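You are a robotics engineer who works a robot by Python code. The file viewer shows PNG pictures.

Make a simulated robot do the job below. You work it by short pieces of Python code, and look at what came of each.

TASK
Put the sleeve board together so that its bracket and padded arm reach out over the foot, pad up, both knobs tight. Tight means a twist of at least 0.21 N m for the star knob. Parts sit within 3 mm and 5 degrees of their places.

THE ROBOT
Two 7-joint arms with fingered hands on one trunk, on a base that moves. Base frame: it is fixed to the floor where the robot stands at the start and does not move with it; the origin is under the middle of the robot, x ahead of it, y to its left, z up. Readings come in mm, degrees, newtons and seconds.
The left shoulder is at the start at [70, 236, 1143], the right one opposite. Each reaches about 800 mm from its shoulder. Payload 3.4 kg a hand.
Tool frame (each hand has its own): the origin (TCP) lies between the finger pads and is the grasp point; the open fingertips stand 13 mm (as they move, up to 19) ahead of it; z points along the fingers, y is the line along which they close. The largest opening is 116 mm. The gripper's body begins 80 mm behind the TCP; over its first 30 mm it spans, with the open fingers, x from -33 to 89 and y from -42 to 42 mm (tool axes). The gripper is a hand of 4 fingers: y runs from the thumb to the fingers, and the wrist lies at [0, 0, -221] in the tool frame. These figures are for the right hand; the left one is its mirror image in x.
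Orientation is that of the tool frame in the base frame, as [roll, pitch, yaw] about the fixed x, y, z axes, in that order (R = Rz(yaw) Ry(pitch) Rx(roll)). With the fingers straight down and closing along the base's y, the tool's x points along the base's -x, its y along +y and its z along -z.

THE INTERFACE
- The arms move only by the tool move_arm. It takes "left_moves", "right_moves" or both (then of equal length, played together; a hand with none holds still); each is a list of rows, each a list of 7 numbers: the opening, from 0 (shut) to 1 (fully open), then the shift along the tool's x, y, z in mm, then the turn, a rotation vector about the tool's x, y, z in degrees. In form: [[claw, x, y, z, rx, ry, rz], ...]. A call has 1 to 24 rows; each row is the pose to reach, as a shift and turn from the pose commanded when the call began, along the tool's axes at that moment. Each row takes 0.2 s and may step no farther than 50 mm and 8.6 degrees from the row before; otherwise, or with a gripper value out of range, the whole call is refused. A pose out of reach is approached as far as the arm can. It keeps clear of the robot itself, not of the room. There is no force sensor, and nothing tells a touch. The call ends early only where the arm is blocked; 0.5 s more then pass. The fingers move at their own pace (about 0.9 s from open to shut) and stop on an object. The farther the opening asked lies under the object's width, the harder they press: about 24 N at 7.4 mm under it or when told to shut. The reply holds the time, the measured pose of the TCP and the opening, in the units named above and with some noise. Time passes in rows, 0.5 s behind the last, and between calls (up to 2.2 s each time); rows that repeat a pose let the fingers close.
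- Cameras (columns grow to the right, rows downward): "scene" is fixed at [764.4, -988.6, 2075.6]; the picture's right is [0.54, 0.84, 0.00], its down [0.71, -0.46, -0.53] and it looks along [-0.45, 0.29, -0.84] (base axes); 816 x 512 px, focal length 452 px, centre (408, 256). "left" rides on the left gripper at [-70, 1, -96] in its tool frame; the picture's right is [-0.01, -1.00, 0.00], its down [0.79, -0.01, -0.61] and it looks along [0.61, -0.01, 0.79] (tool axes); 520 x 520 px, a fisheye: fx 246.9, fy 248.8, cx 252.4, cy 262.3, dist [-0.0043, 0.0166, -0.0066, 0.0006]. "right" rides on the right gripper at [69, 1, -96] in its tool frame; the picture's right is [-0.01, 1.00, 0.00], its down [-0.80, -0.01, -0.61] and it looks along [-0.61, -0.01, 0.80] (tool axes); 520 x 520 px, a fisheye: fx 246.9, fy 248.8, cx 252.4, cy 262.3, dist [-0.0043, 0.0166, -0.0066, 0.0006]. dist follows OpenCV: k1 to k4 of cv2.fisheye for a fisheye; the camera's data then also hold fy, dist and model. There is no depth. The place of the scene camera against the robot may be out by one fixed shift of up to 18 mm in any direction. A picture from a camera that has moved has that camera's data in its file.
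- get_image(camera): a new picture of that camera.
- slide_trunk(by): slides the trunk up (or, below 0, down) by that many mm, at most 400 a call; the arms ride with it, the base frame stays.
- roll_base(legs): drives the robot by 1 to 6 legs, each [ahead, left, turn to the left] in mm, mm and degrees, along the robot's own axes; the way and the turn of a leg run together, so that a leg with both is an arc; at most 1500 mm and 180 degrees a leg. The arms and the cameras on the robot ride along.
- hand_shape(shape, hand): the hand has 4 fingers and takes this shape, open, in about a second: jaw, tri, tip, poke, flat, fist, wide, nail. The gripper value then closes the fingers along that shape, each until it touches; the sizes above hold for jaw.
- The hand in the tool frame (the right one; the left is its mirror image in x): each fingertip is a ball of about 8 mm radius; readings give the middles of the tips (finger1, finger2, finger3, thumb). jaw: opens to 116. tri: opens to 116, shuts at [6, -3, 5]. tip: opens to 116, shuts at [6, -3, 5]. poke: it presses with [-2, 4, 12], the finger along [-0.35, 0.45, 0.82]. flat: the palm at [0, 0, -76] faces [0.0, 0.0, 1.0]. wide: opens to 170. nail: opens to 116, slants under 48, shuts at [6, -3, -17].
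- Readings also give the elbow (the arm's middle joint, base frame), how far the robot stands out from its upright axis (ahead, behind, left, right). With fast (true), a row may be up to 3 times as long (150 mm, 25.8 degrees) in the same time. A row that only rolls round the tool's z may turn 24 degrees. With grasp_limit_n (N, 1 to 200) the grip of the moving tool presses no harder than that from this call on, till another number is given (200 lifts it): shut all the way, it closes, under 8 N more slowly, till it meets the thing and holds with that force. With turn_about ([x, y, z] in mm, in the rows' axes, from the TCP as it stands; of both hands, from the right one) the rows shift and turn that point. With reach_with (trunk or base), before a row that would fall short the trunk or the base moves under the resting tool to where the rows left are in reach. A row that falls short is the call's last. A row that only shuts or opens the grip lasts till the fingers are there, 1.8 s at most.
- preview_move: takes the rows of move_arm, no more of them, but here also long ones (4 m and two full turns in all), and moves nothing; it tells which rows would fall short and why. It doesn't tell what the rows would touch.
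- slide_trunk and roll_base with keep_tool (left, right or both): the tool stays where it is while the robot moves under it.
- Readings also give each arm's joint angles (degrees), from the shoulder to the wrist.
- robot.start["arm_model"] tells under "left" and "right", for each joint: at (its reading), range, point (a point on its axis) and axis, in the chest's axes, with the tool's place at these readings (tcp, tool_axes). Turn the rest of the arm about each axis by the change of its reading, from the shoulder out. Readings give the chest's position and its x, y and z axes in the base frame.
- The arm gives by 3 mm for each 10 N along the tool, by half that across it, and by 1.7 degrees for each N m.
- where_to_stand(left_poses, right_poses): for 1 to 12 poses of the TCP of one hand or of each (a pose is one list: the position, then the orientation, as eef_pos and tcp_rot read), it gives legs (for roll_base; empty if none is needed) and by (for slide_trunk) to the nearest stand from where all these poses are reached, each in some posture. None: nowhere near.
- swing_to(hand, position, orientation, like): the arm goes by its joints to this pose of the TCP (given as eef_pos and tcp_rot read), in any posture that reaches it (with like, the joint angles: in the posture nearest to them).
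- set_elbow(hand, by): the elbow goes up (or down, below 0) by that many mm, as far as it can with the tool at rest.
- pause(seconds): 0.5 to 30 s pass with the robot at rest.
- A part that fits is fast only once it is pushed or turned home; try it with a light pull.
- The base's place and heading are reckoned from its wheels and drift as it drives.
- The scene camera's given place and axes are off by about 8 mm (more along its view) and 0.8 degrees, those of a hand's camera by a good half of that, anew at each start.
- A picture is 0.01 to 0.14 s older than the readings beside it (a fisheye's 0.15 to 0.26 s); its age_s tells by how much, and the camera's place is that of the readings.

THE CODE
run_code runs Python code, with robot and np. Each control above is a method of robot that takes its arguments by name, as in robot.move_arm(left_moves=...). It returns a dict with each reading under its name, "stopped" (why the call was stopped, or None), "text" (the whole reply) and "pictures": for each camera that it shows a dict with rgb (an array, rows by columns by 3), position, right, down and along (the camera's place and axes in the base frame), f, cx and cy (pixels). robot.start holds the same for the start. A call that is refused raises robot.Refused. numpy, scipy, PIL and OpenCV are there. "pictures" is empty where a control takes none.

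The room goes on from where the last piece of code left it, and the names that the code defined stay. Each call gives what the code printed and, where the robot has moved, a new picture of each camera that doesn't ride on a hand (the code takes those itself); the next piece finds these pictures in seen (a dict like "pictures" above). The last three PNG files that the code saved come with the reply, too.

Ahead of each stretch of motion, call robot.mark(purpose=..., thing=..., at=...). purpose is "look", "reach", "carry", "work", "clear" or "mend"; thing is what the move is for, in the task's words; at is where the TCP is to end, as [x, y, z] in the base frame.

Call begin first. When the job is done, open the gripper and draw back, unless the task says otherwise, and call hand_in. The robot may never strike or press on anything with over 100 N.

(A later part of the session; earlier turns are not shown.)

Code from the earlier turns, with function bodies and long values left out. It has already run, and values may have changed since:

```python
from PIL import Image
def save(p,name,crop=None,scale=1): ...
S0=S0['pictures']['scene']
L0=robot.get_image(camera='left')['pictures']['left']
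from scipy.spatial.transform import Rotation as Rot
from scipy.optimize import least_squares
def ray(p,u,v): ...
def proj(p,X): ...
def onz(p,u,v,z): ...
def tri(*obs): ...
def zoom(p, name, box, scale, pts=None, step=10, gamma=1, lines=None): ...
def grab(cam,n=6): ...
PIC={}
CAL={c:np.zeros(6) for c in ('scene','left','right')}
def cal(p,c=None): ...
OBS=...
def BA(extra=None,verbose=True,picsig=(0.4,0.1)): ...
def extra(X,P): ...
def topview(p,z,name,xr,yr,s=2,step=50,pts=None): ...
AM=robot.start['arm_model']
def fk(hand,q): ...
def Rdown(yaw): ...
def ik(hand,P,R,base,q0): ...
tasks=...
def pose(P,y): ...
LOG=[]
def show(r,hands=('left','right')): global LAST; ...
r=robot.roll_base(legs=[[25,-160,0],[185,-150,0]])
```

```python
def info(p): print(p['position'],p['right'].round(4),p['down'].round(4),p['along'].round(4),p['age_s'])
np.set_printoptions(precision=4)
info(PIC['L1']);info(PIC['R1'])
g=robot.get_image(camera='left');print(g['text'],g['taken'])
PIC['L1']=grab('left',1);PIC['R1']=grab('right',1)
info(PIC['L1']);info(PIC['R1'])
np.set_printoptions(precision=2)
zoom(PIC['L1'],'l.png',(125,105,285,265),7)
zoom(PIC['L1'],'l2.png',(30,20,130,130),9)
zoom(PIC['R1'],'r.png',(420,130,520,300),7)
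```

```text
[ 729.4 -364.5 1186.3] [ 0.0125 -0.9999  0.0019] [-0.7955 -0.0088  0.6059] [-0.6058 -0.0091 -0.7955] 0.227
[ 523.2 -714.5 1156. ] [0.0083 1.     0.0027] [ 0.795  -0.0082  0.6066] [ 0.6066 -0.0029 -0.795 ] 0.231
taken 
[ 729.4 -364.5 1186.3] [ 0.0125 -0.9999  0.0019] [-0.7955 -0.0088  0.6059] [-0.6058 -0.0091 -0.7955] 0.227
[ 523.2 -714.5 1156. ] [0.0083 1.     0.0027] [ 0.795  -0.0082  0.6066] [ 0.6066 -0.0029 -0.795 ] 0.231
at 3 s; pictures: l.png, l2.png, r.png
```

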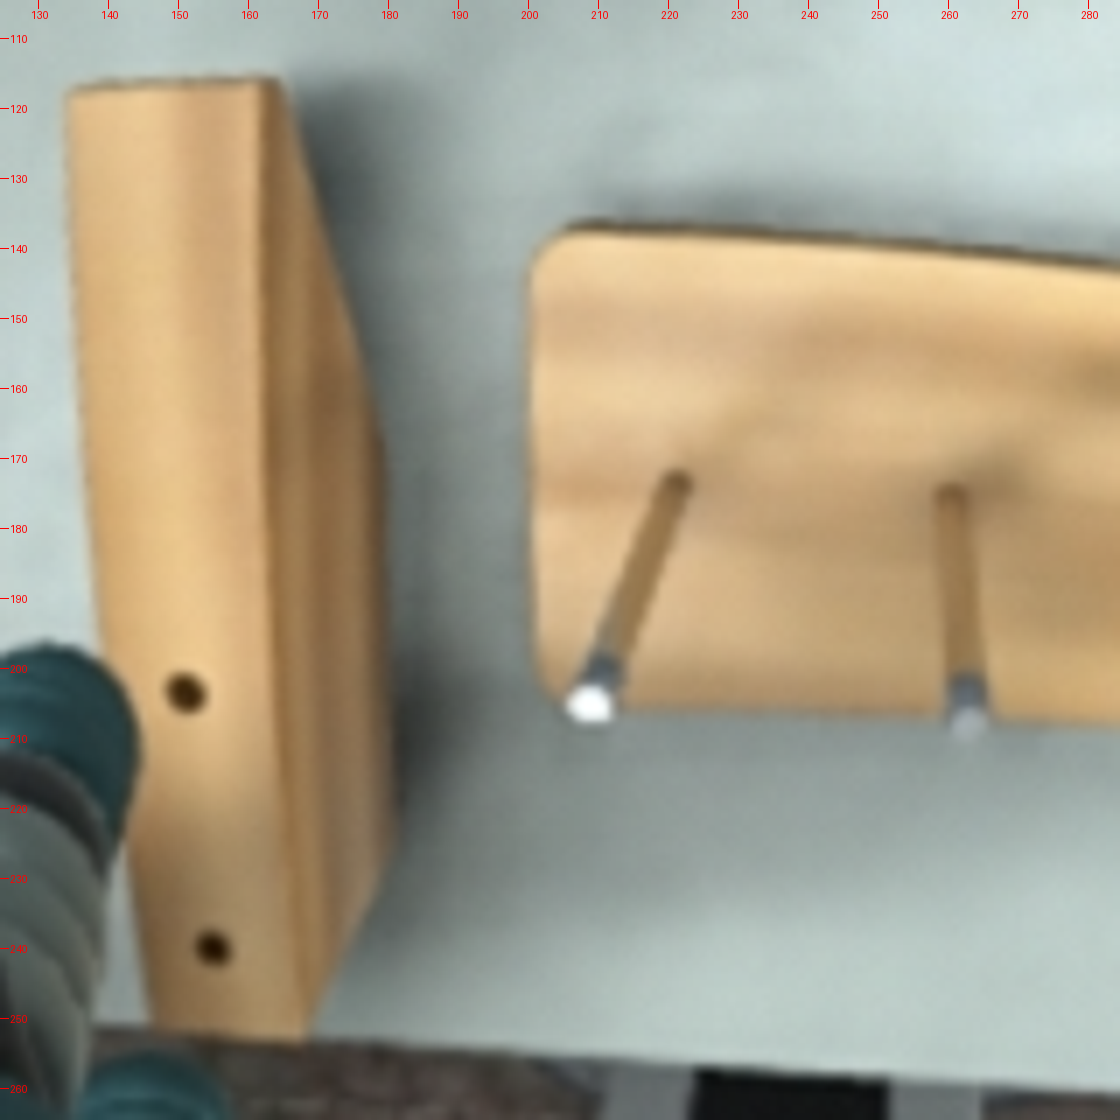

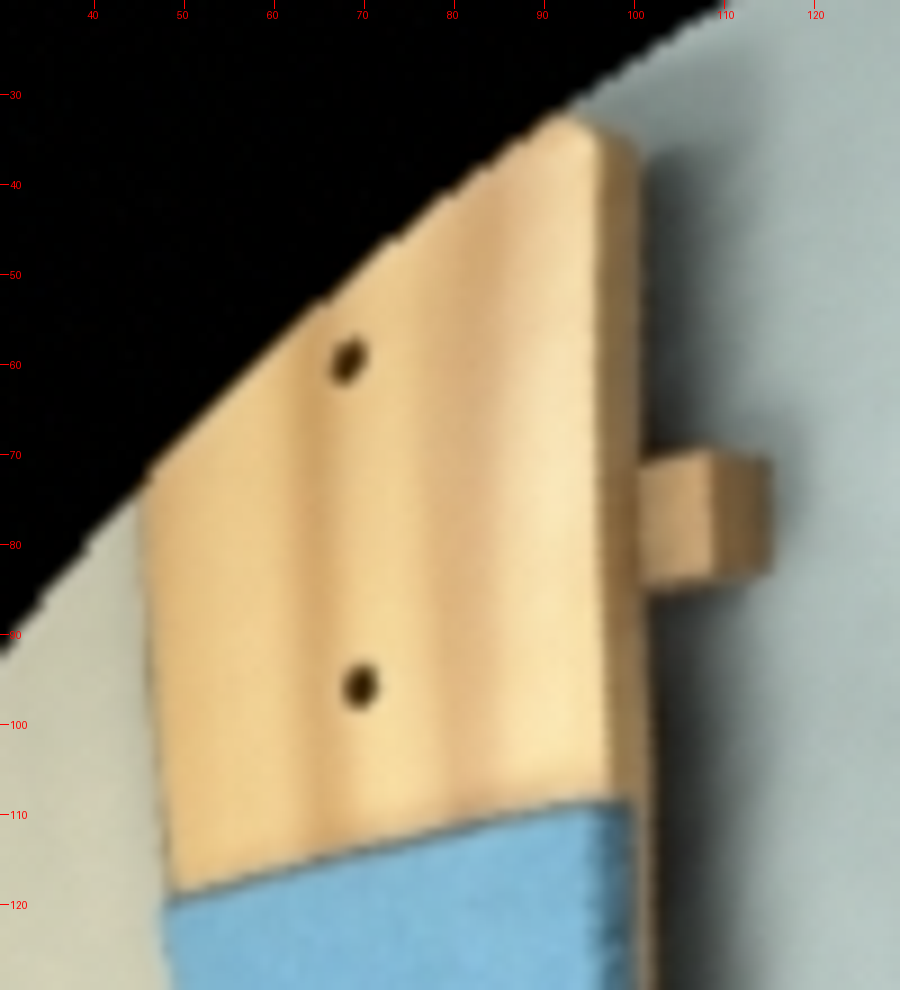

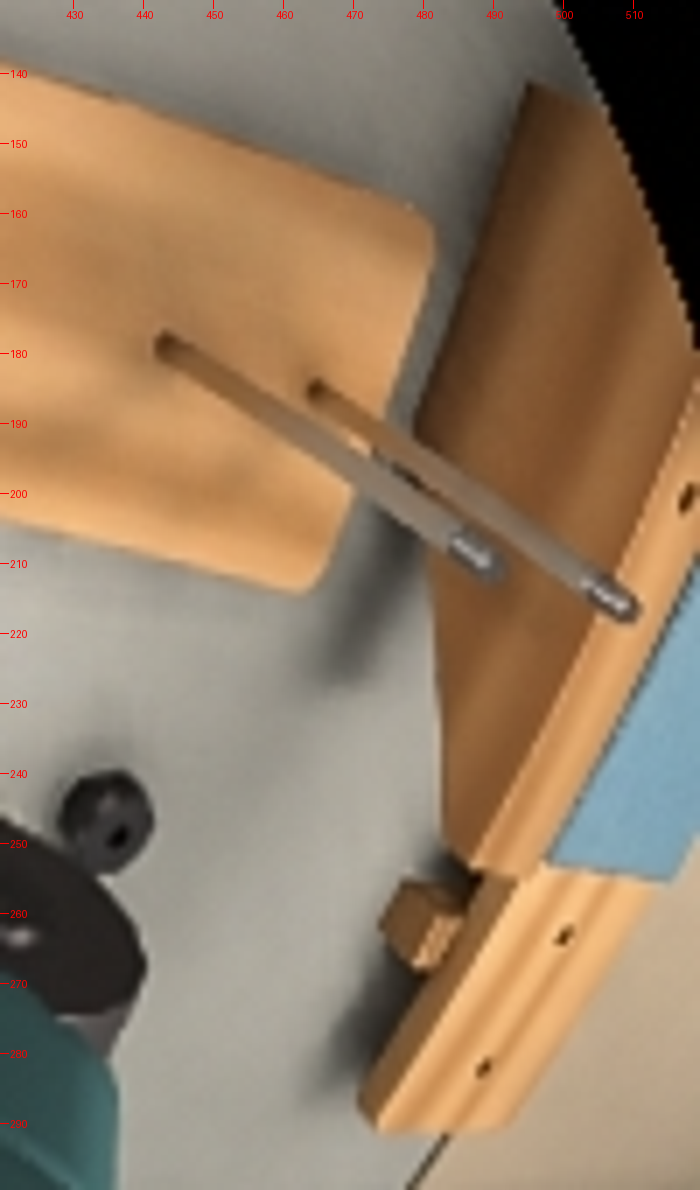

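```python
def blob(p,u,v,r=5,dark=True):
    g=p['rgb'].astype(float)[...,0]*.6+p['rgb'].astype(float)[...,1]*.4
    for _ in range(3):
        u0,v0=int(round(u)),int(round(v))
        vv,uu=np.mgrid[v0-r-1:v0+r+2,u0-r-1:u0+r+2];w=g[np.clip(vv,0,g.shape[0]-1),np.clip(uu,0,g.shape[1]-1)]
        d=np.hypot(uu-u,vv-v);bg=np.median(w[(d>r-1)&(d<=r+.5)])
        if dark: lo=w[d<=r].min();m=np.clip((bg-w)/(bg-lo)-.25,0,.5)
        else: hi=w[d<=r].max();m=np.clip((w-bg)/(hi-bg)-.25,0,.5)
        m=m*(d<=r);u,v=(m*uu).sum()/m.sum(),(m*vv).sum()/m.sum()
    return (round(u,2),round(v,2))
def add(k,**kw):
    for n,uv in kw.items(): OBS.setdefault(n,{})[k]=uv
L1,R1=PIC['L1'],PIC['R1']
add('L1',sAb=(221.1,173.7),sBb=(260.3,175.3),sAt=(208.7,205.2),sBt=(262.8,207.6),h1=blob(L1,154.7,240),h2=blob(L1,151,203.6),bTFR=(161.5,116),bTFL=(133.8,117.3),bTNR=(168,253.5),
    aA=blob(L1,68.3,59.6),aB=blob(L1,69.6,95.8),k1=blob(L1,227,81.5,5),k2=blob(L1,337,71.5,4),padL=(47.8,120))
add('R1',sAb=(464.8,185.3),sBb=(443.1,179),sAt=(509,216.6),sBt=(490.5,211.3),h2=(517.7,200.6),aA=blob(R1,488.8,282.2,3),aB=blob(R1,500,263.3,3),k1=(436.4,248.9),bBNR=(494.8,141.2),tNR=(257,20.5),t2NL=(246.5,44.7))
add('S0',aA=blob(S0,691.8,361,3),aB=blob(S0,674.8,342.5,3),bTFL=(631.7,344.5),h1=blob(S0,583.9,292.8,3),h2=blob(S0,597.5,310.3,3),padL=(681,324))
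add('L0',h1=blob(L0,371,107.6,6),h2=blob(L0,379.8,62.7,6))
OLD={'S0','L0','R0','S1'}
DRIFT=np.zeros(3);DP={}
def drifted(p,d):
    R=Rot.from_euler('z',d[2],degrees=True).as_matrix();c=np.array([400,-300,0.])
    q=dict(p);q['position']=R@(p['position']-c)+c+[d[0],d[1],0]
    for a in('right','down','along'):q[a]=R@p[a]
    return q
def P_(k):
    p=PIC[k]
    if k in OLD or p['cam']=='scene':p=drifted(p,DRIFT)
    return cal(p,CAL[p['cam']]+DP.get(k,0))
XW={}
def BA(extra=None,verbose=True,picsig=(0.6,0.1),only=None):
    global DRIFT
    names=[n for n in OBS if len(OBS[n])>=2]
    X0=np.array([XW[n] if n in XW else tri(*[(P_(k),*uv) for k,uv in OBS[n].items()])[0] for n in names])
    cams=['scene','left','right']; pk=[k for k in PIC if PIC[k]['cam']!='scene' and any(k in OBS[n] for n in names)]
    ak=[k for k in PIC if any(k in OBS[n] for n in names)]
    sig={'scene':[10,10,14,.6,.6,.6],'left':[3,3,4,.4,.4,.4],'right':[3,3,4,.4,.4,.4]}
    by={k:[n for n in names if k in OBS[n]] for k in ak}
    UV={k:np.array([OBS[n][k] for n in by[k]]) for k in ak}
    def unpack(x):
        C={c:x[6*i:6*i+6] for i,c in enumerate(cams)}
        D={k:x[21+6*i:27+6*i] for i,k in enumerate(pk)}
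        X=dict(zip(names,x[21+6*len(pk):].reshape(-1,3)))
        return C,x[18:21],D,X
    def res(x,det=False):
        C,dr,D,X=unpack(x);r=[];dd=[]
        P={k:cal(drifted(PIC[k],dr) if (k in OLD or PIC[k]['cam']=='scene') else PIC[k],C[PIC[k]['cam']]+D.get(k,0)) for k in ak}
        for k in ak:
            e=np.atleast_2d(proj(P[k],[X[n] for n in by[k]]))-UV[k]; r+=list(e.ravel()/.5)
            if det: dd+=[(n,k,ee.round(1)) for n,ee in zip(by[k],e)]
        if det: return dd
        for c in cams: r+=list(C[c]/sig[c])
        r+=list(dr/[6,6,.6])
        for k in pk: r+=list(D[k]/np.array([picsig[0]]*3+[picsig[1]]*3))
        if extra: r+=list(extra(X,P))
        return np.array(r)
    x0=np.r_[np.concatenate([CAL[c] for c in cams]),DRIFT,np.concatenate([DP.get(k,np.zeros(6)) for k in pk]),X0.ravel()]
    s=least_squares(res,x0,loss='soft_l1',f_scale=2,x_scale='jac',max_nfev=30)
    C,dr,D,X=unpack(s.x)
    cov=np.linalg.inv(s.jac.T@s.jac); sd=np.sqrt(np.diag(cov)); Cs,ds,Ds,Xs=unpack(sd)
    for c in cams: CAL[c]=C[c].copy()
    DRIFT=dr.copy();DP.update(D);XW.update(X)
    if verbose:
        for c in cams: print(c,C[c].round(2),Cs[c].round(2))
        print('drift',dr,ds)
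        for n in names:
            if only is None or n in only: print(n,X[n].round(1),Xs[n].round(1))
        print('pic',{k:D[k].round(1).tolist() for k in pk[-6:]})
        print('big residuals',[(n,k,list(e)) for n,k,e in res(s.x,True) if np.abs(e).max()>.9])
    return X
def extra(X,P):
    r=[]
    r+=list((X['sAb']-X['sAt'])[:2]/.4)+list((X['sBb']-X['sBt'])[:2]/.4)
    r+=[(X['sAb']-X['sBb'])[2]/.3,(X['sAt']-X['sBt'])[2]/.3,(X['k1']-X['k2'])[2]/.3,(X['aA']-X['aB'])[2]/.3]
    r+=[(X[a]-X['h1'])[2]/.5 for a in('h2','bTNR','bTNL','bTFR','bTFL')]
    r+=[(X[a]-X['tNR'])[2]/.5 for a in('tNL','bBNR')]
    n=np.linalg.norm;d=n(X['sAt']-X['sBt'])
    r+=[(n(X['h1']-X['h2'])-d)/.2,(n(X['aA']-X['aB'])-d)/.2]
    return r
X=BA(extra)
print(np.linalg.norm(X['sAt']-X['sBt']))
zoom(PIC['L1'],'k.png',(205,50,360,110),8,gamma=.6)
```

```text
scene [ 6.04 -1.14  0.82 -0.64 -0.16 -0.41] [5.78 4.84 8.7  0.18 0.2  0.24]
left [-0.1   0.34 -2.05 -0.11 -0.27  0.19] [2.56 2.5  2.8  0.19 0.19 0.22]
right [-0.6  -1.15  0.94  0.34 -0.19 -0.19] [2.45 2.59 2.64 0.2  0.19 0.21]
drift [-0.52  0.09 -0.15] [2.11 2.52 0.14]
sAb [ 611.2 -312.9  798. ] [2.8 2.9 3.8]
sBb [ 608.  -376.7  798. ] [2.8 2.7 3.8]
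sAt [ 611.  -312.9  921.7] [2.8 2.9 3.2]
sBt [ 607.9 -376.7  921.9] [2.7 2.6 3.2]
h1 [ 530.5 -208.7  870. ] [3.1 3.4 3.5]
h2 [ 594.  -215.7  870.1] [3.  3.4 3.5]
bTNR [ 504.  -225.8  869.8] [3.2 3.4 3.5]
bTNL [ 508.6 -187.2  869.9] [3.2 3.6 3.5]
bBNR [ 504.8 -224.1  775.4] [3.3 3.6 4. ]
bTFR [ 717.1 -249.1  870. ] [3.  3.2 3.5]
k1 [ 759.3 -326.2  796. ] [3.1 3.  4. ]
k2 [ 786.2 -488.5  796. ] [3.  2.6 4. ]
tNR [ 396.9 -709.6  775.4] [3.4 2.8 4. ]
t2NL [ 435.3 -724.2  774.7] [3.2 2.8 4.1]
tNL [456.1  46.1 775.4] [4.  5.1 4. ]
t3 [275.6  73.4 772.7] [4.6 5.5 4.4]
led [ 136.9 -119.9  236. ] [ 5.8  5.1 10.2]
supL1 [535.4  20.  804.8] [3.8 4.9 5.5]
supR1 [ 526.9 -117.2  800.1] [3.4 4.  4.6]
supR2 [ 550.3 -119.2  799.3] [3.4 3.9 4.5]
bTFL [ 721.2 -209.8  870. ] [3.1 3.5 3.5]
aA [847.1 -69.6 816.7] [3.8 4.8 4.6]
aB [783.3 -65.3 816.7] [3.6 4.8 4.6]
padL [754.8  -0.1 811.7] [ 3.7 11.4 12.5]
pic {'L0': [0.3, 0.1, -0.1, 0.0, 0.1, 0.0], 'R0': [0.3, 0.2, -0.2, 0.0, 0.0, 0.1], 'L1': [-0.3, -0.1, 0.0, -0.0, -0.1, -0.0], 'R1': [-0.3, -0.2, 0.2, 0.0, -0.1, -0.1]}
big residuals []
63.913176913148654
at 3 s; pictures: k.png
```

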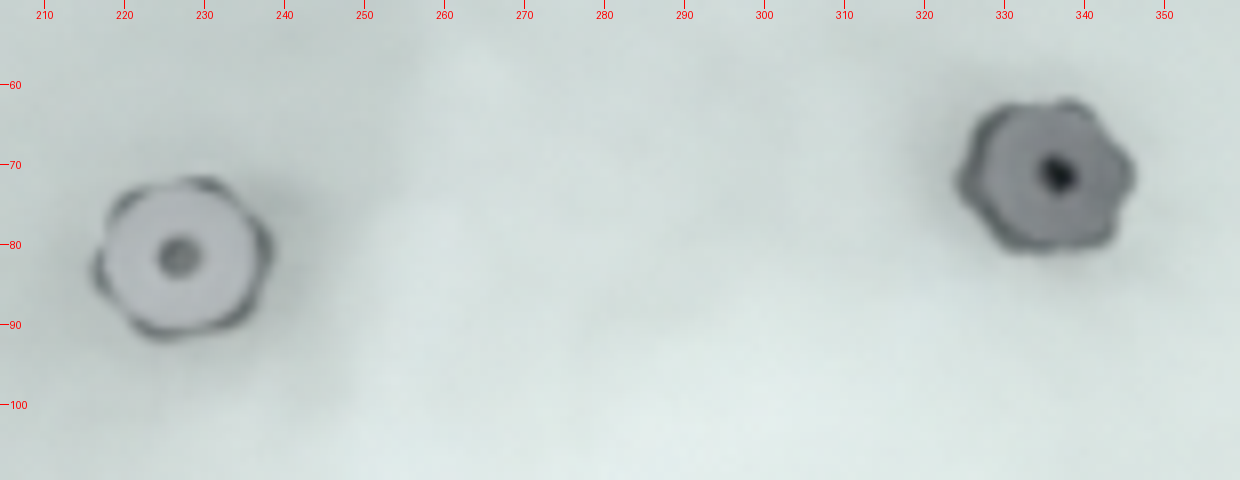

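```python
from scipy.spatial.transform import Slerp
from scipy.interpolate import PchipInterpolator
def meas(r,h): return np.array(r[h+'_eef_pos']),Rot.from_euler('xyz',r[h+'_tcp_rot'],degrees=True).as_matrix()
CMD={h:meas(LAST,h) for h in('left','right')}
CLAW={'left':1.,'right':1.}
def yaw_of(R): return np.degrees(np.arctan2(-R[0,1],R[1,1]))
def torows(h,poses):
    P0,R0_=CMD[h]
    return [[float(c)]+list(map(float,R0_.T@(P-P0)))+list(map(float,np.degrees(Rot.from_matrix(R0_.T@R).as_rotvec()))) for P,R,c in poses]
def path(h,wps,step=42,astep=7.5,n=None,ease=True):
    # wps: list of (P,R or yaw,claw); smooth curve from the commanded pose
    P0,R0_=CMD[h]
    Ps=[P0]+[np.array(w[0],float) for w in wps]
    Rs=[R0_]+[Rdown(w[1]) if np.isscalar(w[1]) else w[1] for w in wps]
    Cs=[CLAW[h]]+[w[2] for w in wps]
    rv=[np.degrees(Rot.from_matrix(R0_.T@R).as_rotvec()) for R in Rs]
    Y=np.c_[Ps,rv,Cs]
    seg=[max(np.linalg.norm(Y[i+1,:3]-Y[i,:3])/step,np.linalg.norm(Y[i+1,3:6]-Y[i,3:6])/astep,1e-3) for i in range(len(Y)-1)]
    s=np.r_[0,np.cumsum(seg)];f=PchipInterpolator(s,Y)
    ss=np.linspace(0,s[-1],400);YY=f(ss);dY=np.diff(YY,axis=0)
    L=np.r_[0,np.cumsum(np.maximum(np.maximum(np.linalg.norm(dY[:,:3],axis=1)/step,np.linalg.norm(dY[:,3:6],axis=1)/astep),1e-6))]
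    if n is None: n=int(np.ceil(L[-1]+(1 if ease and L[-1]>1.5 else 0)))
    n=max(n,1);w=np.ones(n)
    if ease and n>2: w[0]=w[-1]=.5
    t=np.cumsum(w)/w.sum()*L[-1]
    out=f(np.interp(t,L,ss));out[-1]=Y[-1]
    return [(o[:3],R0_@Rot.from_rotvec(np.radians(o[3:6])).as_matrix(),float(np.clip(o[6],0,1))) for o in out]
def go(left=None,right=None,quiet=False,**kw):
    n=max(len(x) for x in(left,right) if x)
    a={}
    for h,x in(('left',left),('right',right)):
        if x: a[h]=x+[x[-1]]*(n-len(x))
    r=robot.move_arm(**{h+'_moves':torows(h,x) for h,x in a.items()},**kw)
    for h,x in a.items(): CMD[h]=(x[-1][0].copy(),x[-1][1].copy());CLAW[h]=x[-1][2]
    if not quiet or r['stopped']:
        show(r,list(a))
        for h in a:
            P,R=meas(r,h);print('   err',h,(P-CMD[h][0]).round(1),np.degrees(Rot.from_matrix(R@CMD[h][1].T).as_rotvec()).round(2))
    else:
        LOG.append({k:v for k,v in r.items() if k!='pictures'});globals()['LAST']=r
    if r['stopped']: print(r['text'])
    return r
def prev(left=None,right=None):
    a={h+'_moves':torows(h,x) for h,x in(('left',left),('right',right)) if x}
    print(robot.preview_move(**a)['text'])
BASE=(206.9,-311.6,0.1,1143.8)
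pl=path('left',[((690,-220,1060),-2,1),((713.5,-60.6,960),-3.9,1)])
prev(left=pl)
pr=path('right',[((599,-216,1000),-6.3,.6)])
prev(right=pr)
q0=np.array(LAST['right_joint angles'])
for seed in ([95,30,-90,90,88,-88,0],[60,40,-50,100,90,-90,0]):
    q,e,el=ik('right',(599,-216,1010),Rdown(-6.3),BASE,np.array(seed,float));print(q.round(0),e,el)
    for t in np.linspace(0,1,9):
        p,R,pts=fk('right',q0+(q-q0)*t);print('  ',(p+[206.9,-311.6,1143.8]).round(0),R[:,2].round(2),(pts[3]+[206.9,-311.6,1143.8]).round(0))
```

```text
every row is in reach
left fingertips at the last pose, as now bent (base frame): [[738.0, 3.0, 955.0], [700.0, 6.0, 955.0], [691.0, -126.0, 955.0], [729.0, -129.0, 955.0]]
right hand would fall short: row 9, 10, 11, 12, 13 (row 9: the arm would meet the other arm; short by 29.0 mm and 0.0 degrees; the last pose is in reach with the trunk moved by 50.0 mm; with reach_with the robot looks for a place from which the rows are in reach)
right fingertips at the last pose, as now bent (base frame): [[589.0, -150.0, 995.0], [627.0, -154.0, 995.0], [612.0, -285.0, 994.0], [575.0, -281.0, 994.0]]
[ 99.  -1. -84.  83.  99. -96.   1.] 0.00011128553303904567 [ 543.18 -513.22 1192.8 ]
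   [ 588. -715. 1062.] [ 0. -0. -1.] [ 301. -806. 1229.]
   [ 596. -713. 1027.] [ 0.03  0.22 -0.97] [ 299. -819. 1166.]
   [ 618. -673.  994.] [ 0.03  0.42 -0.91] [ 323. -814. 1107.]
   [ 646. -602.  977.] [-0.02  0.56 -0.83] [ 369. -792. 1066.]
   [ 666. -510.  979.] [-0.12  0.61 -0.78] [ 426. -754. 1048.]
   [ 667. -413.  995.] [-0.21  0.57 -0.8 ] [ 482. -703. 1058.]
   [ 649. -325. 1011.] [-0.25  0.44 -0.86] [ 525. -644. 1092.]
   [ 621. -258. 1016.] [-0.18  0.24 -0.95] [ 547. -579. 1140.]
   [ 599. -217. 1010.] [ 0.  0. -1.] [ 543. -514. 1193.]
[  85.   -4.  -69.   83.   82. -110.    1.] 0.00019438191306258093 [ 545.13 -498.95 1131.49]
   [ 588. -715. 1062.] [ 0. -0. -1.] [ 301. -806. 1229.]
   [ 593. -721. 1024.] [ 0.02  0.19 -0.98] [ 299. -819. 1164.]
   [ 611. -690.  984.] [ 0.    0.36 -0.93] [ 322. -813. 1103.]
   [ 636. -628.  957.] [-0.05  0.48 -0.88] [ 363. -790. 1055.]
   [ 658. -543.  949.] [-0.13  0.53 -0.84] [ 417. -750. 1029.]
   [ 667. -448.  959.] [-0.21  0.49 -0.84] [ 471. -698. 1027.]
   [ 657. -356.  979.] [-0.24  0.38 -0.89] [ 515. -635. 1048.]
   [ 632. -277.  998.] [-0.18  0.2  -0.96] [ 542. -568. 1086.]
   [ 599. -217. 1010.] [ 0.  0. -1.] [ 545. -500. 1131.]
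at 3 s; pictures: scene
```

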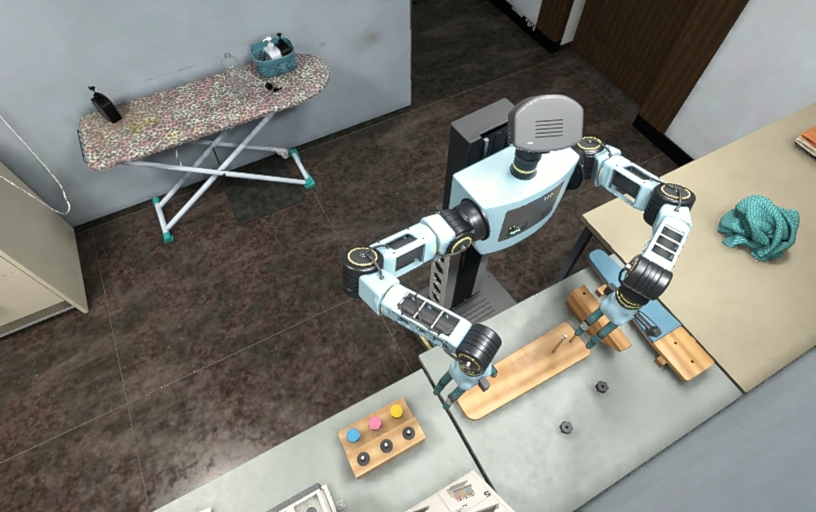

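```python
pl=path('left',[((713.5,-60.6,960),-3.9,1)],n=13)
pr=path('right',[((599,-400,1040),-4,.8),((599,-216,975),-6.3,.62)])
print(len(pl),len(pr))
n=max(len(pl),len(pr));pl+= [pl[-1]]*(n-len(pl));pr+=[pr[-1]]*(n-len(pr))
ex=[(np.array(P,float),Rdown(y),.5) for P,y in [((599,-216,848),-6.3),((599,-216,1010),-6.3),((608,-382,1010),-93),((608,-382,870),-93),((608,-382,980),-93),((786,-488,800),0)]]
a={'left_moves':torows('left',pl+[pl[-1]]*len(ex)),'right_moves':torows('right',pr+ex)}
r=robot.preview_move(**a);print(r['text'],r.keys())
```

```text
13 14
right hand would fall short: row 10, 11, 12, 13, 14, 15, 16, 17, 18, 19, 20 (row 10: joint 1, 2 at its end (1 is at the shoulder); short by 40.0 mm and 0.0 degrees; another posture of the arm reaches the last pose; with reach_with the robot looks for a place from which the rows are in reach)
left fingertips at the last pose, as now bent (base frame): [[738.0, 3.0, 955.0], [700.0, 6.0, 955.0], [691.0, -126.0, 955.0], [729.0, -129.0, 955.0]]
right fingertips at the last pose, as now bent (base frame): [[768.0, -423.0, 794.0], [806.0, -423.0, 794.0], [806.0, -555.0, 793.0], [768.0, -555.0, 793.0]] dict_keys(['stopped', 'text', 'right hand would fall short', 'left fingertips at the last pose, as now bent (base frame)', 'right fingertips at the last pose, as now bent (base frame)', 'pictures'])
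at 3 s; pictures: scene
```

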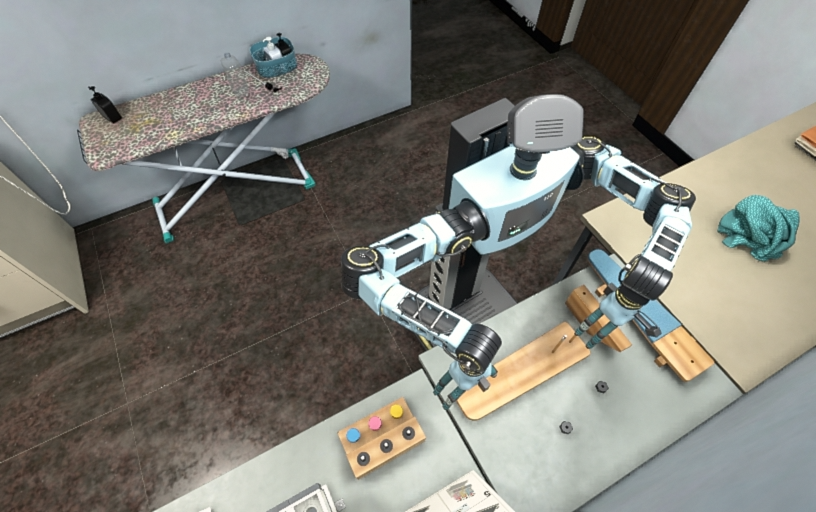

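```python
robot.mark(purpose='reach',thing='padded arm',at=[713.5,-60.6,960])
go(left=path('left',[((713.5,-60.6,960),-3.9,1)]))
robot.mark(purpose='reach',thing='bracket',at=[599,-216,1010])
r=robot.swing_to(hand='right',position=[599,-216,1010],orientation=[180,0,173.7],like=[100,-1,-85,83,99,-96,1])
CMD['right']=(np.array([599,-216,1010.]),Rdown(-6.3))
show(r)
PIC['L2']=grab('left',1);PIC['R2']=grab('right',1)
info(PIC['L2']);info(PIC['R2'])
save(PIC['L2'],'l.png',None,2);save(PIC['R2'],'r.png',None,2)
```

```text
t 6.0 stopped: None base [204.6, -312.1, 0.2] chest [209.9, -311.3, 1145.0]
  left [717.2, -63.4, 959.5] [179.9, 0.0, 176.3] open 115.8 q [92.3, 50.6, -86.5, 92.9, -88.5, 95.1, -51.5]
   err left [ 3.7 -2.8 -0.5] [ 0.1  -0.01  0.2 ]
t 9.7 stopped: None base [204.6, -312.1, 0.2] chest [210.3, -309.0, 1139.5]
  left [717.5, -61.7, 958.5] [180.0, 0.0, 176.3] open 115.8 q [94.1, 50.7, -88.2, 93.0, -87.3, 94.7, -51.4]
  right [599.9, -216.1, 1010.2] [-179.9, 0.0, 173.9] open 115.9 q [98.7, -0.7, -82.5, 84.1, 97.8, -98.2, 2.2]
[ 785.6  -66.5 1055.6] [-0.06 -1.   -0.  ] [-0.79  0.04  0.61] [-0.61  0.03 -0.79] 0.225
[ 531.1 -209.1 1106.8] [ 0.12  0.99 -0.  ] [ 0.79 -0.09  0.61] [ 0.6  -0.07 -0.8 ] 0.229
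at 10 s; pictures: scene, l.png, r.png
```

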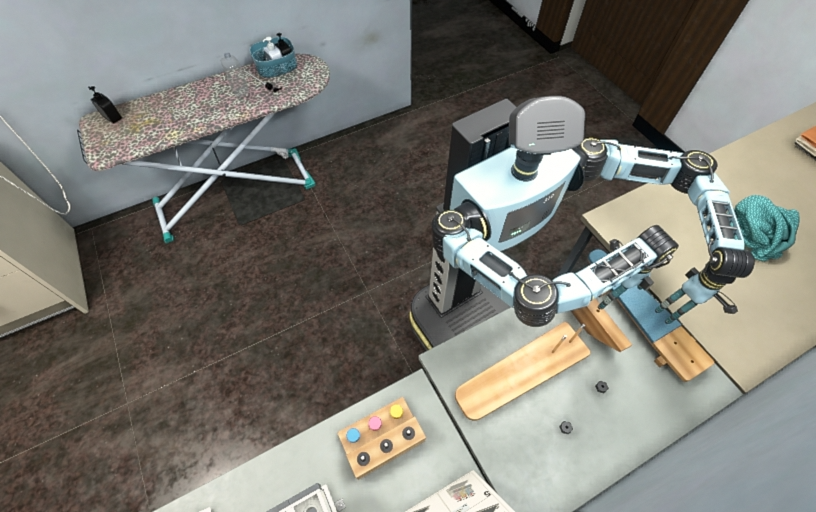

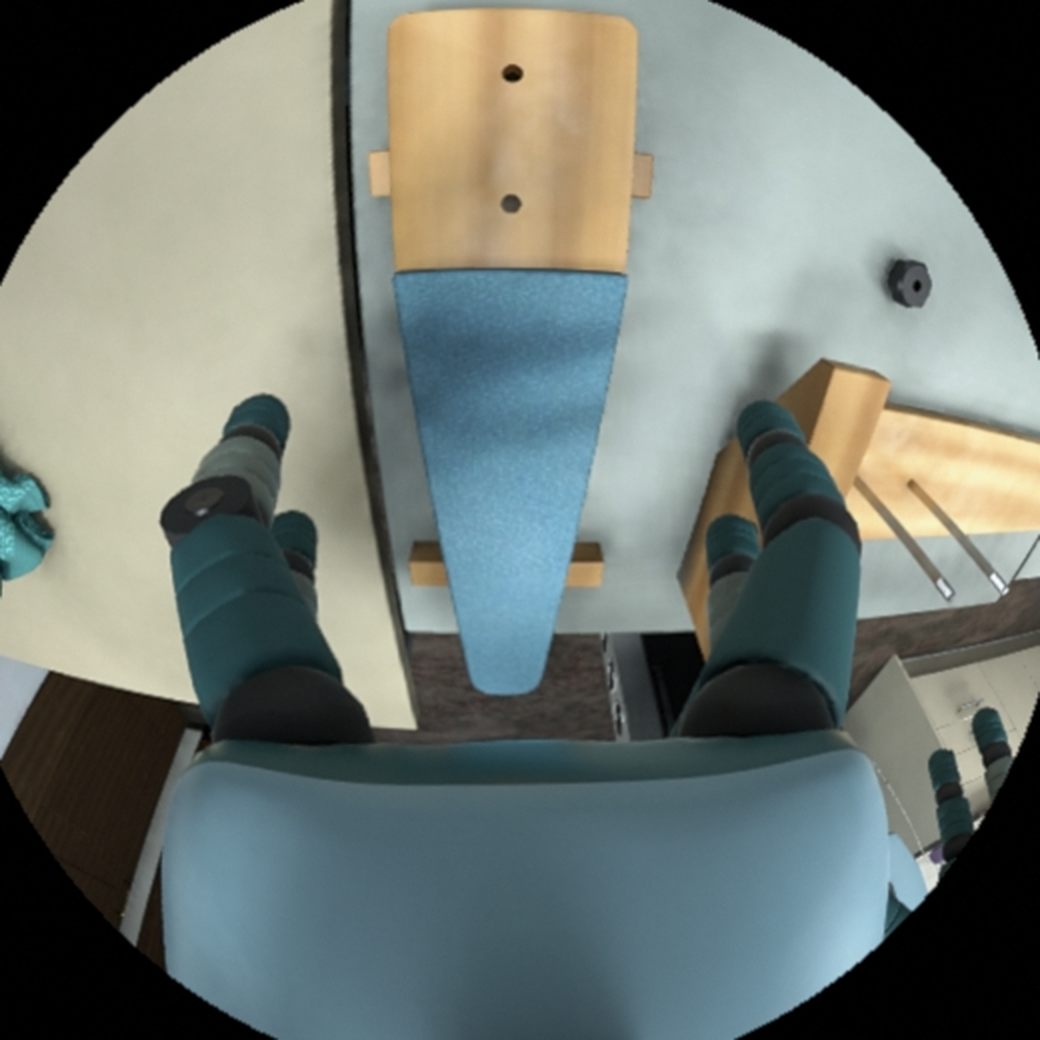

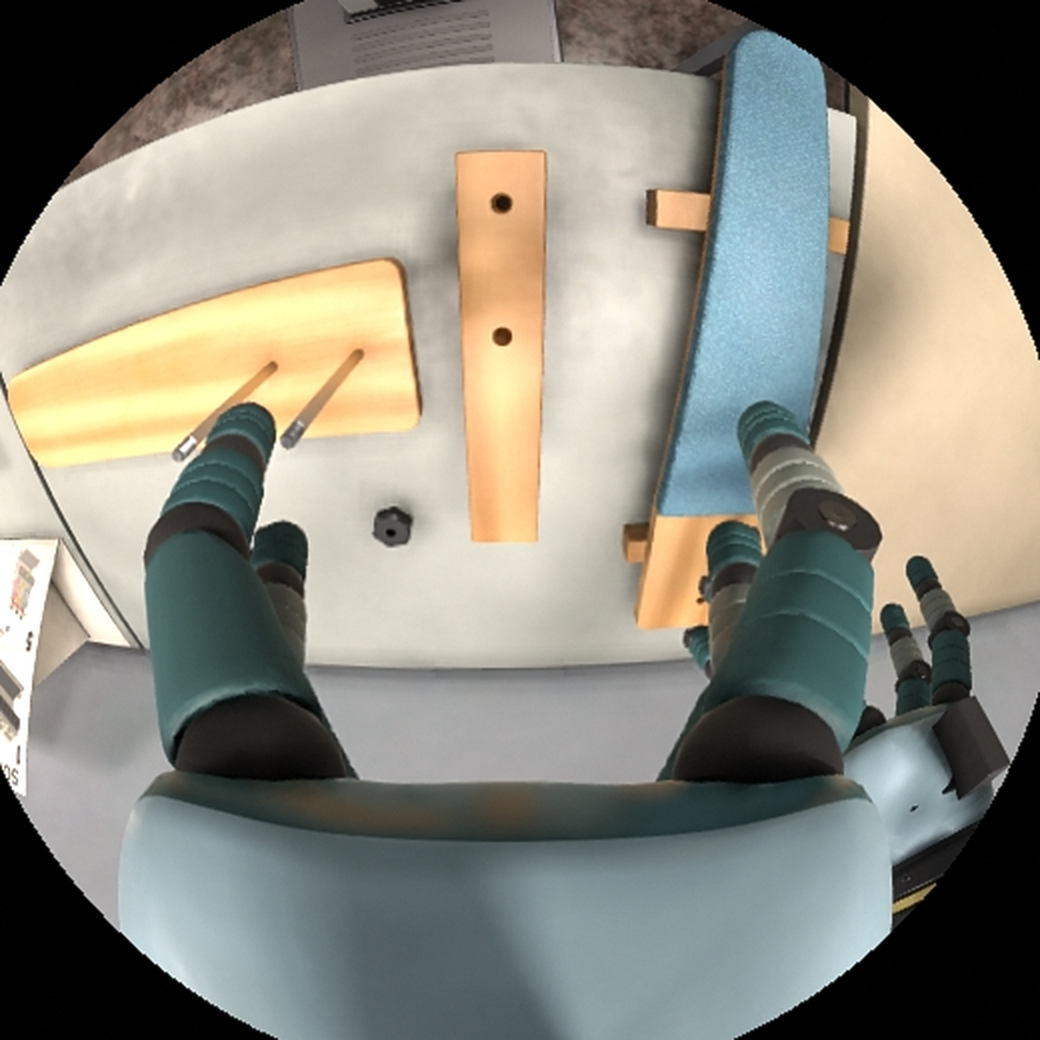

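```python
def predicted(k):
    p=P_(k);o={}
    for n,x in XW.items():
        uv=proj(p,x)
        if 0<uv[0]<p['rgb'].shape[1] and 0<uv[1]<p['rgb'].shape[0]: o[n]=uv
    return o
for k in('L2','R2'): print(k,{n:v.round(1).tolist() for n,v in predicted(k).items()})
zoom(PIC['R2'],'r.png',(215,65,295,285),5,pts=list(predicted('R2').values()))
zoom(PIC['R2'],'r2.png',(75,160,215,285),8,pts=list(predicted('R2').values()))
zoom(PIC['L2'],'l.png',(400,120,520,310),6,pts=list(predicted('L2').values()))
```

```text
L2 {'sAb': [426.1, 241.5], 'sBb': [453.9, 242.6], 'sAt': [473.5, 301.2], 'sBt': [500.7, 296.9], 'h1': [370.2, 323.9], 'h2': [389.0, 289.2], 'bTNR': [375.5, 334.0], 'bTNL': [352.0, 335.4], 'bBNR': [356.5, 288.7], 'bTFR': [444.4, 192.3], 'k1': [457.7, 143.8], 'tNR': [497.2, 301.8], 't2NL': [506.3, 290.6], 'tNL': [201.3, 316.1], 't3': [206.7, 364.2], 'led': [274.7, 265.3], 'supL1': [204.5, 296.2], 'supR1': [297.6, 294.1], 'supR2': [299.9, 281.9], 'bTFL': [415.3, 185.5], 'aA': [252.2, 37.3], 'aB': [251.8, 103.0], 'padL': [187.6, 138.3]}
R2 {'sAb': [182.7, 176.2], 'sBb': [139.8, 182.7], 'sAt': [148.0, 219.3], 'sBt': [92.9, 226.9], 'h1': [255.1, 101.3], 'h2': [255.4, 167.5], 'bTNR': [232.2, 75.8], 'bTNL': [276.8, 76.0], 'bBNR': [240.0, 83.5], 'bTFR': [239.3, 270.5], 'k1': [198.3, 265.9], 'k2': [122.3, 284.4], 'tNL': [430.3, 59.2], 'supL1': [427.9, 110.8], 'supR1': [332.0, 95.1], 'supR2': [331.0, 113.7], 'bTFL': [271.5, 270.2], 'aA': [352.8, 299.4], 'aB': [361.0, 271.1], 'padL': [397.9, 251.6]}
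at 10 s; pictures: r.png, r2.png, l.png
```

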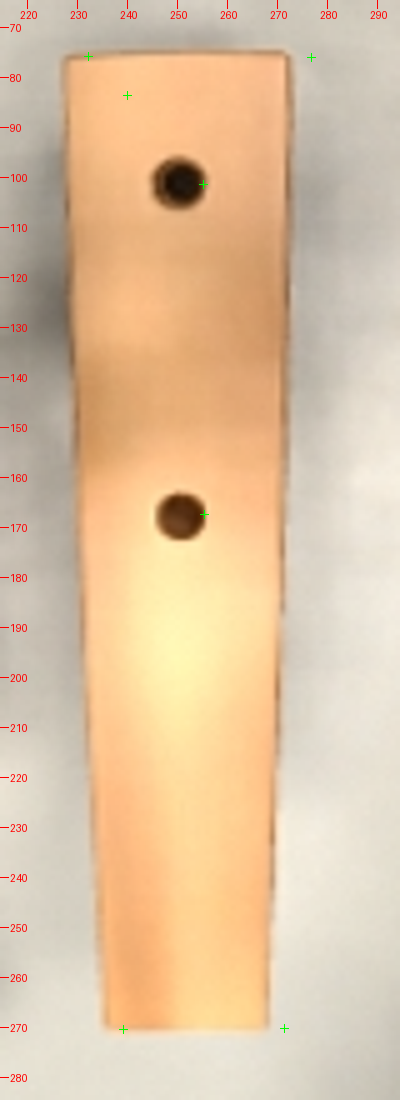

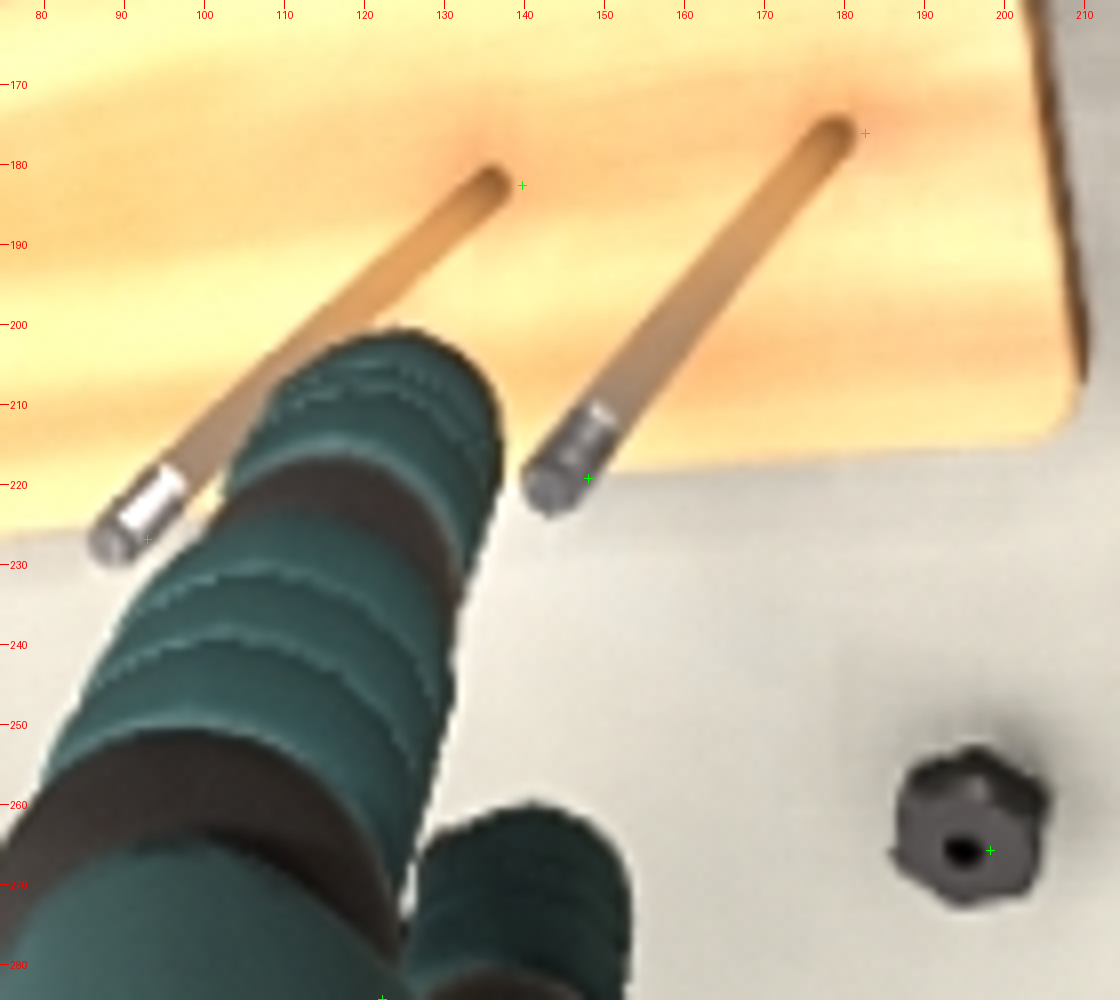

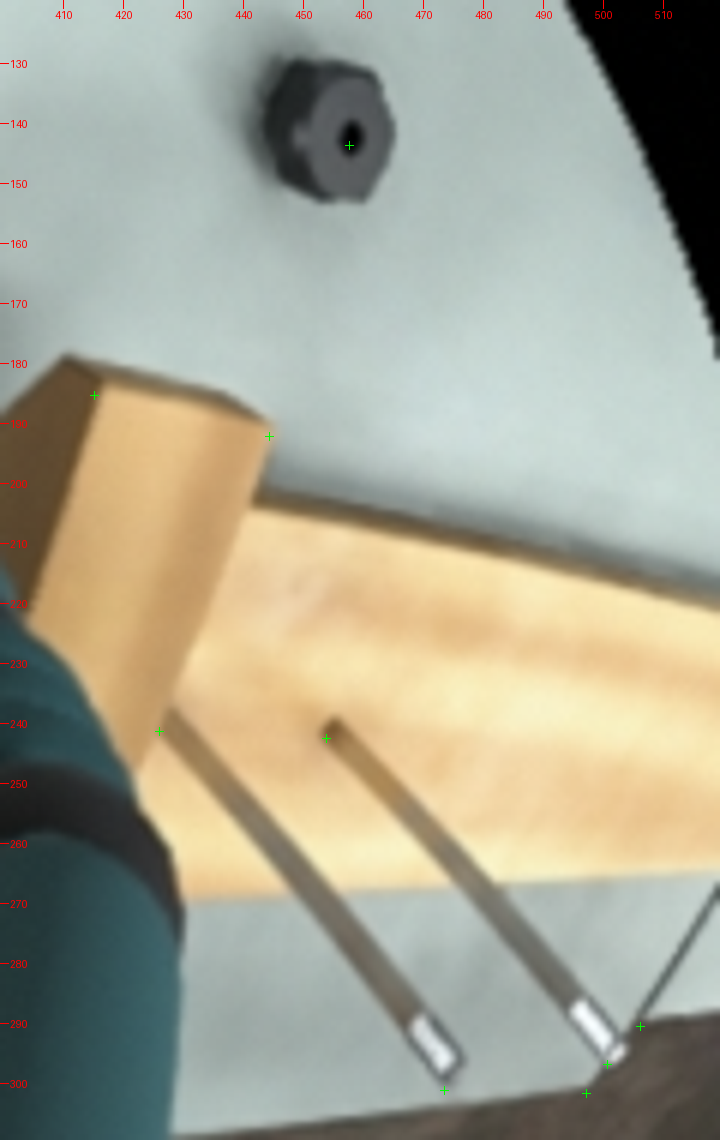

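```python
L2,R2=PIC['L2'],PIC['R2']
add('R2',sAb=(178.6,176.6),sBb=(135.7,182.7),sAt=(143.2,220.6),sBt=(88.6,227.8),h1=blob(R2,250.3,101,8),h2=blob(R2,250.6,167.7,8),bTNR=(227.4,75.7),bTNL=(272.5,75.3),bTFR=(235.5,270.5),bTFL=(268.2,270.3),k1=(194.9,265.8))
add('L2',sBb=(454.9,241.2),sAt=(475,297.9),sBt=(502.3,295.3),k1=(458.1,142.4),bTFL=(416.8,183.3),bTFR=(445.2,190.4),aA=blob(L2,256,36,8),aB=blob(L2,255.3,101.5,8),tNL=(203.7,315.3),t3=(208.3,364))
X=BA(extra,picsig=(1.5,.15),only=['sAt','sBt','sAb','h1','h2','aA','aB','k1','k2','tNL'])
def camtool(k,r):
    p=PIC[k];P,R=meas(r,p['cam']);M=np.c_[p['right'],p['down'],p['along']]
    return R.T@(p['position']-P),R.T@M
for k,r in(('L0',robot.start),('R0',robot.start),('L1',LOG[0]),('R1',LOG[0]),('L2',LAST),('R2',LAST)):
    t,M=camtool(k,r);print(k,t,Rot.from_matrix(M).as_euler('xyz',degrees=True))
zoom(PIC['R2'],'r.png',(95,190,165,300),8,gamma=.6);zoom(PIC['R2'],'r2.png',(340,190,410,300),8,gamma=.6)
a=np.hstack([np.array(Image.open('r.png')),np.array(Image.open('r2.png'))]);Image.fromarray(a).save('rr.png')
zoom(PIC['L2'],'r.png',(100,190,170,300),8,gamma=.6);zoom(PIC['L2'],'r2.png',(340,190,410,300),8,gamma=.6)
a=np.hstack([np.array(Image.open('r.png')),np.array(Image.open('r2.png'))]);Image.fromarray(a).save('ll.png')
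import os;os.remove('r.png');os.remove('r2.png')
```

```text
scene [ 7.34 -1.18  7.72 -0.6  -0.11 -0.35] [5.   4.82 5.48 0.19 0.19 0.21]
left [ 0.73  1.31 -2.   -0.07 -0.32  0.25] [2.27 2.49 2.69 0.17 0.17 0.17]
right [ 0.01 -0.97  1.88  0.29 -0.07 -0.07] [2.28 2.52 2.69 0.18 0.17 0.17]
drift [ 1.19 -1.69 -0.1 ] [1.71 1.69 0.16]
sAb [ 611.9 -314.4  800.2] [2.6 2.4 3. ]
sAt [ 611.8 -314.4  923. ] [2.6 2.3 2.8]
sBt [ 608.3 -377.8  923.3] [2.6 2.4 2.8]
h1 [ 531.7 -210.7  871.5] [2.7 2.4 2.9]
h2 [ 594.8 -217.7  871.8] [2.6 2.4 2.9]
k1 [ 759.  -327.6  797.7] [2.7 2.4 3.1]
k2 [ 785.6 -489.   797.7] [2.8 2.6 3.1]
tNL [457.5  42.4 777.7] [3.2 3.  3.2]
aA [846.4 -73.1 819.3] [2.8 2.6 3.3]
aB [783.1 -68.6 819.3] [2.8 2.6 3.3]
pic {'L0': [0.6, -0.3, 0.2, 0.0, 0.1, 0.0], 'R0': [0.3, 0.5, -0.7, 0.1, -0.1, 0.0], 'L1': [0.1, -0.9, 0.4, -0.0, -0.1, -0.0], 'R1': [-1.0, -0.6, 0.5, 0.1, -0.1, -0.0], 'L2': [-0.5, 1.7, -0.9, 0.0, -0.0, 0.1], 'R2': [0.6, -0.1, 0.5, -0.1, 0.2, -0.0]}
big residuals []
L0 [-68.23   0.07 -96.82] [-37.36   0.06 -90.48]
R0 [ 70.2   -0.81 -96.3 ] [-37.37   0.05  90.59]
L1 [-68.43  -1.12 -96.62] [-37.19   0.11 -90.62]
R1 [ 67.43   0.77 -95.02] [-37.24   0.25  90.68]
L2 [-68.27  -0.4  -97.1 ] [-37.37  -0.01 -90.5 ]
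R2 [ 69.15  -0.52 -96.6 ] [-37.32  -0.    90.58]
at 10 s; pictures: rr.png, ll.png
```

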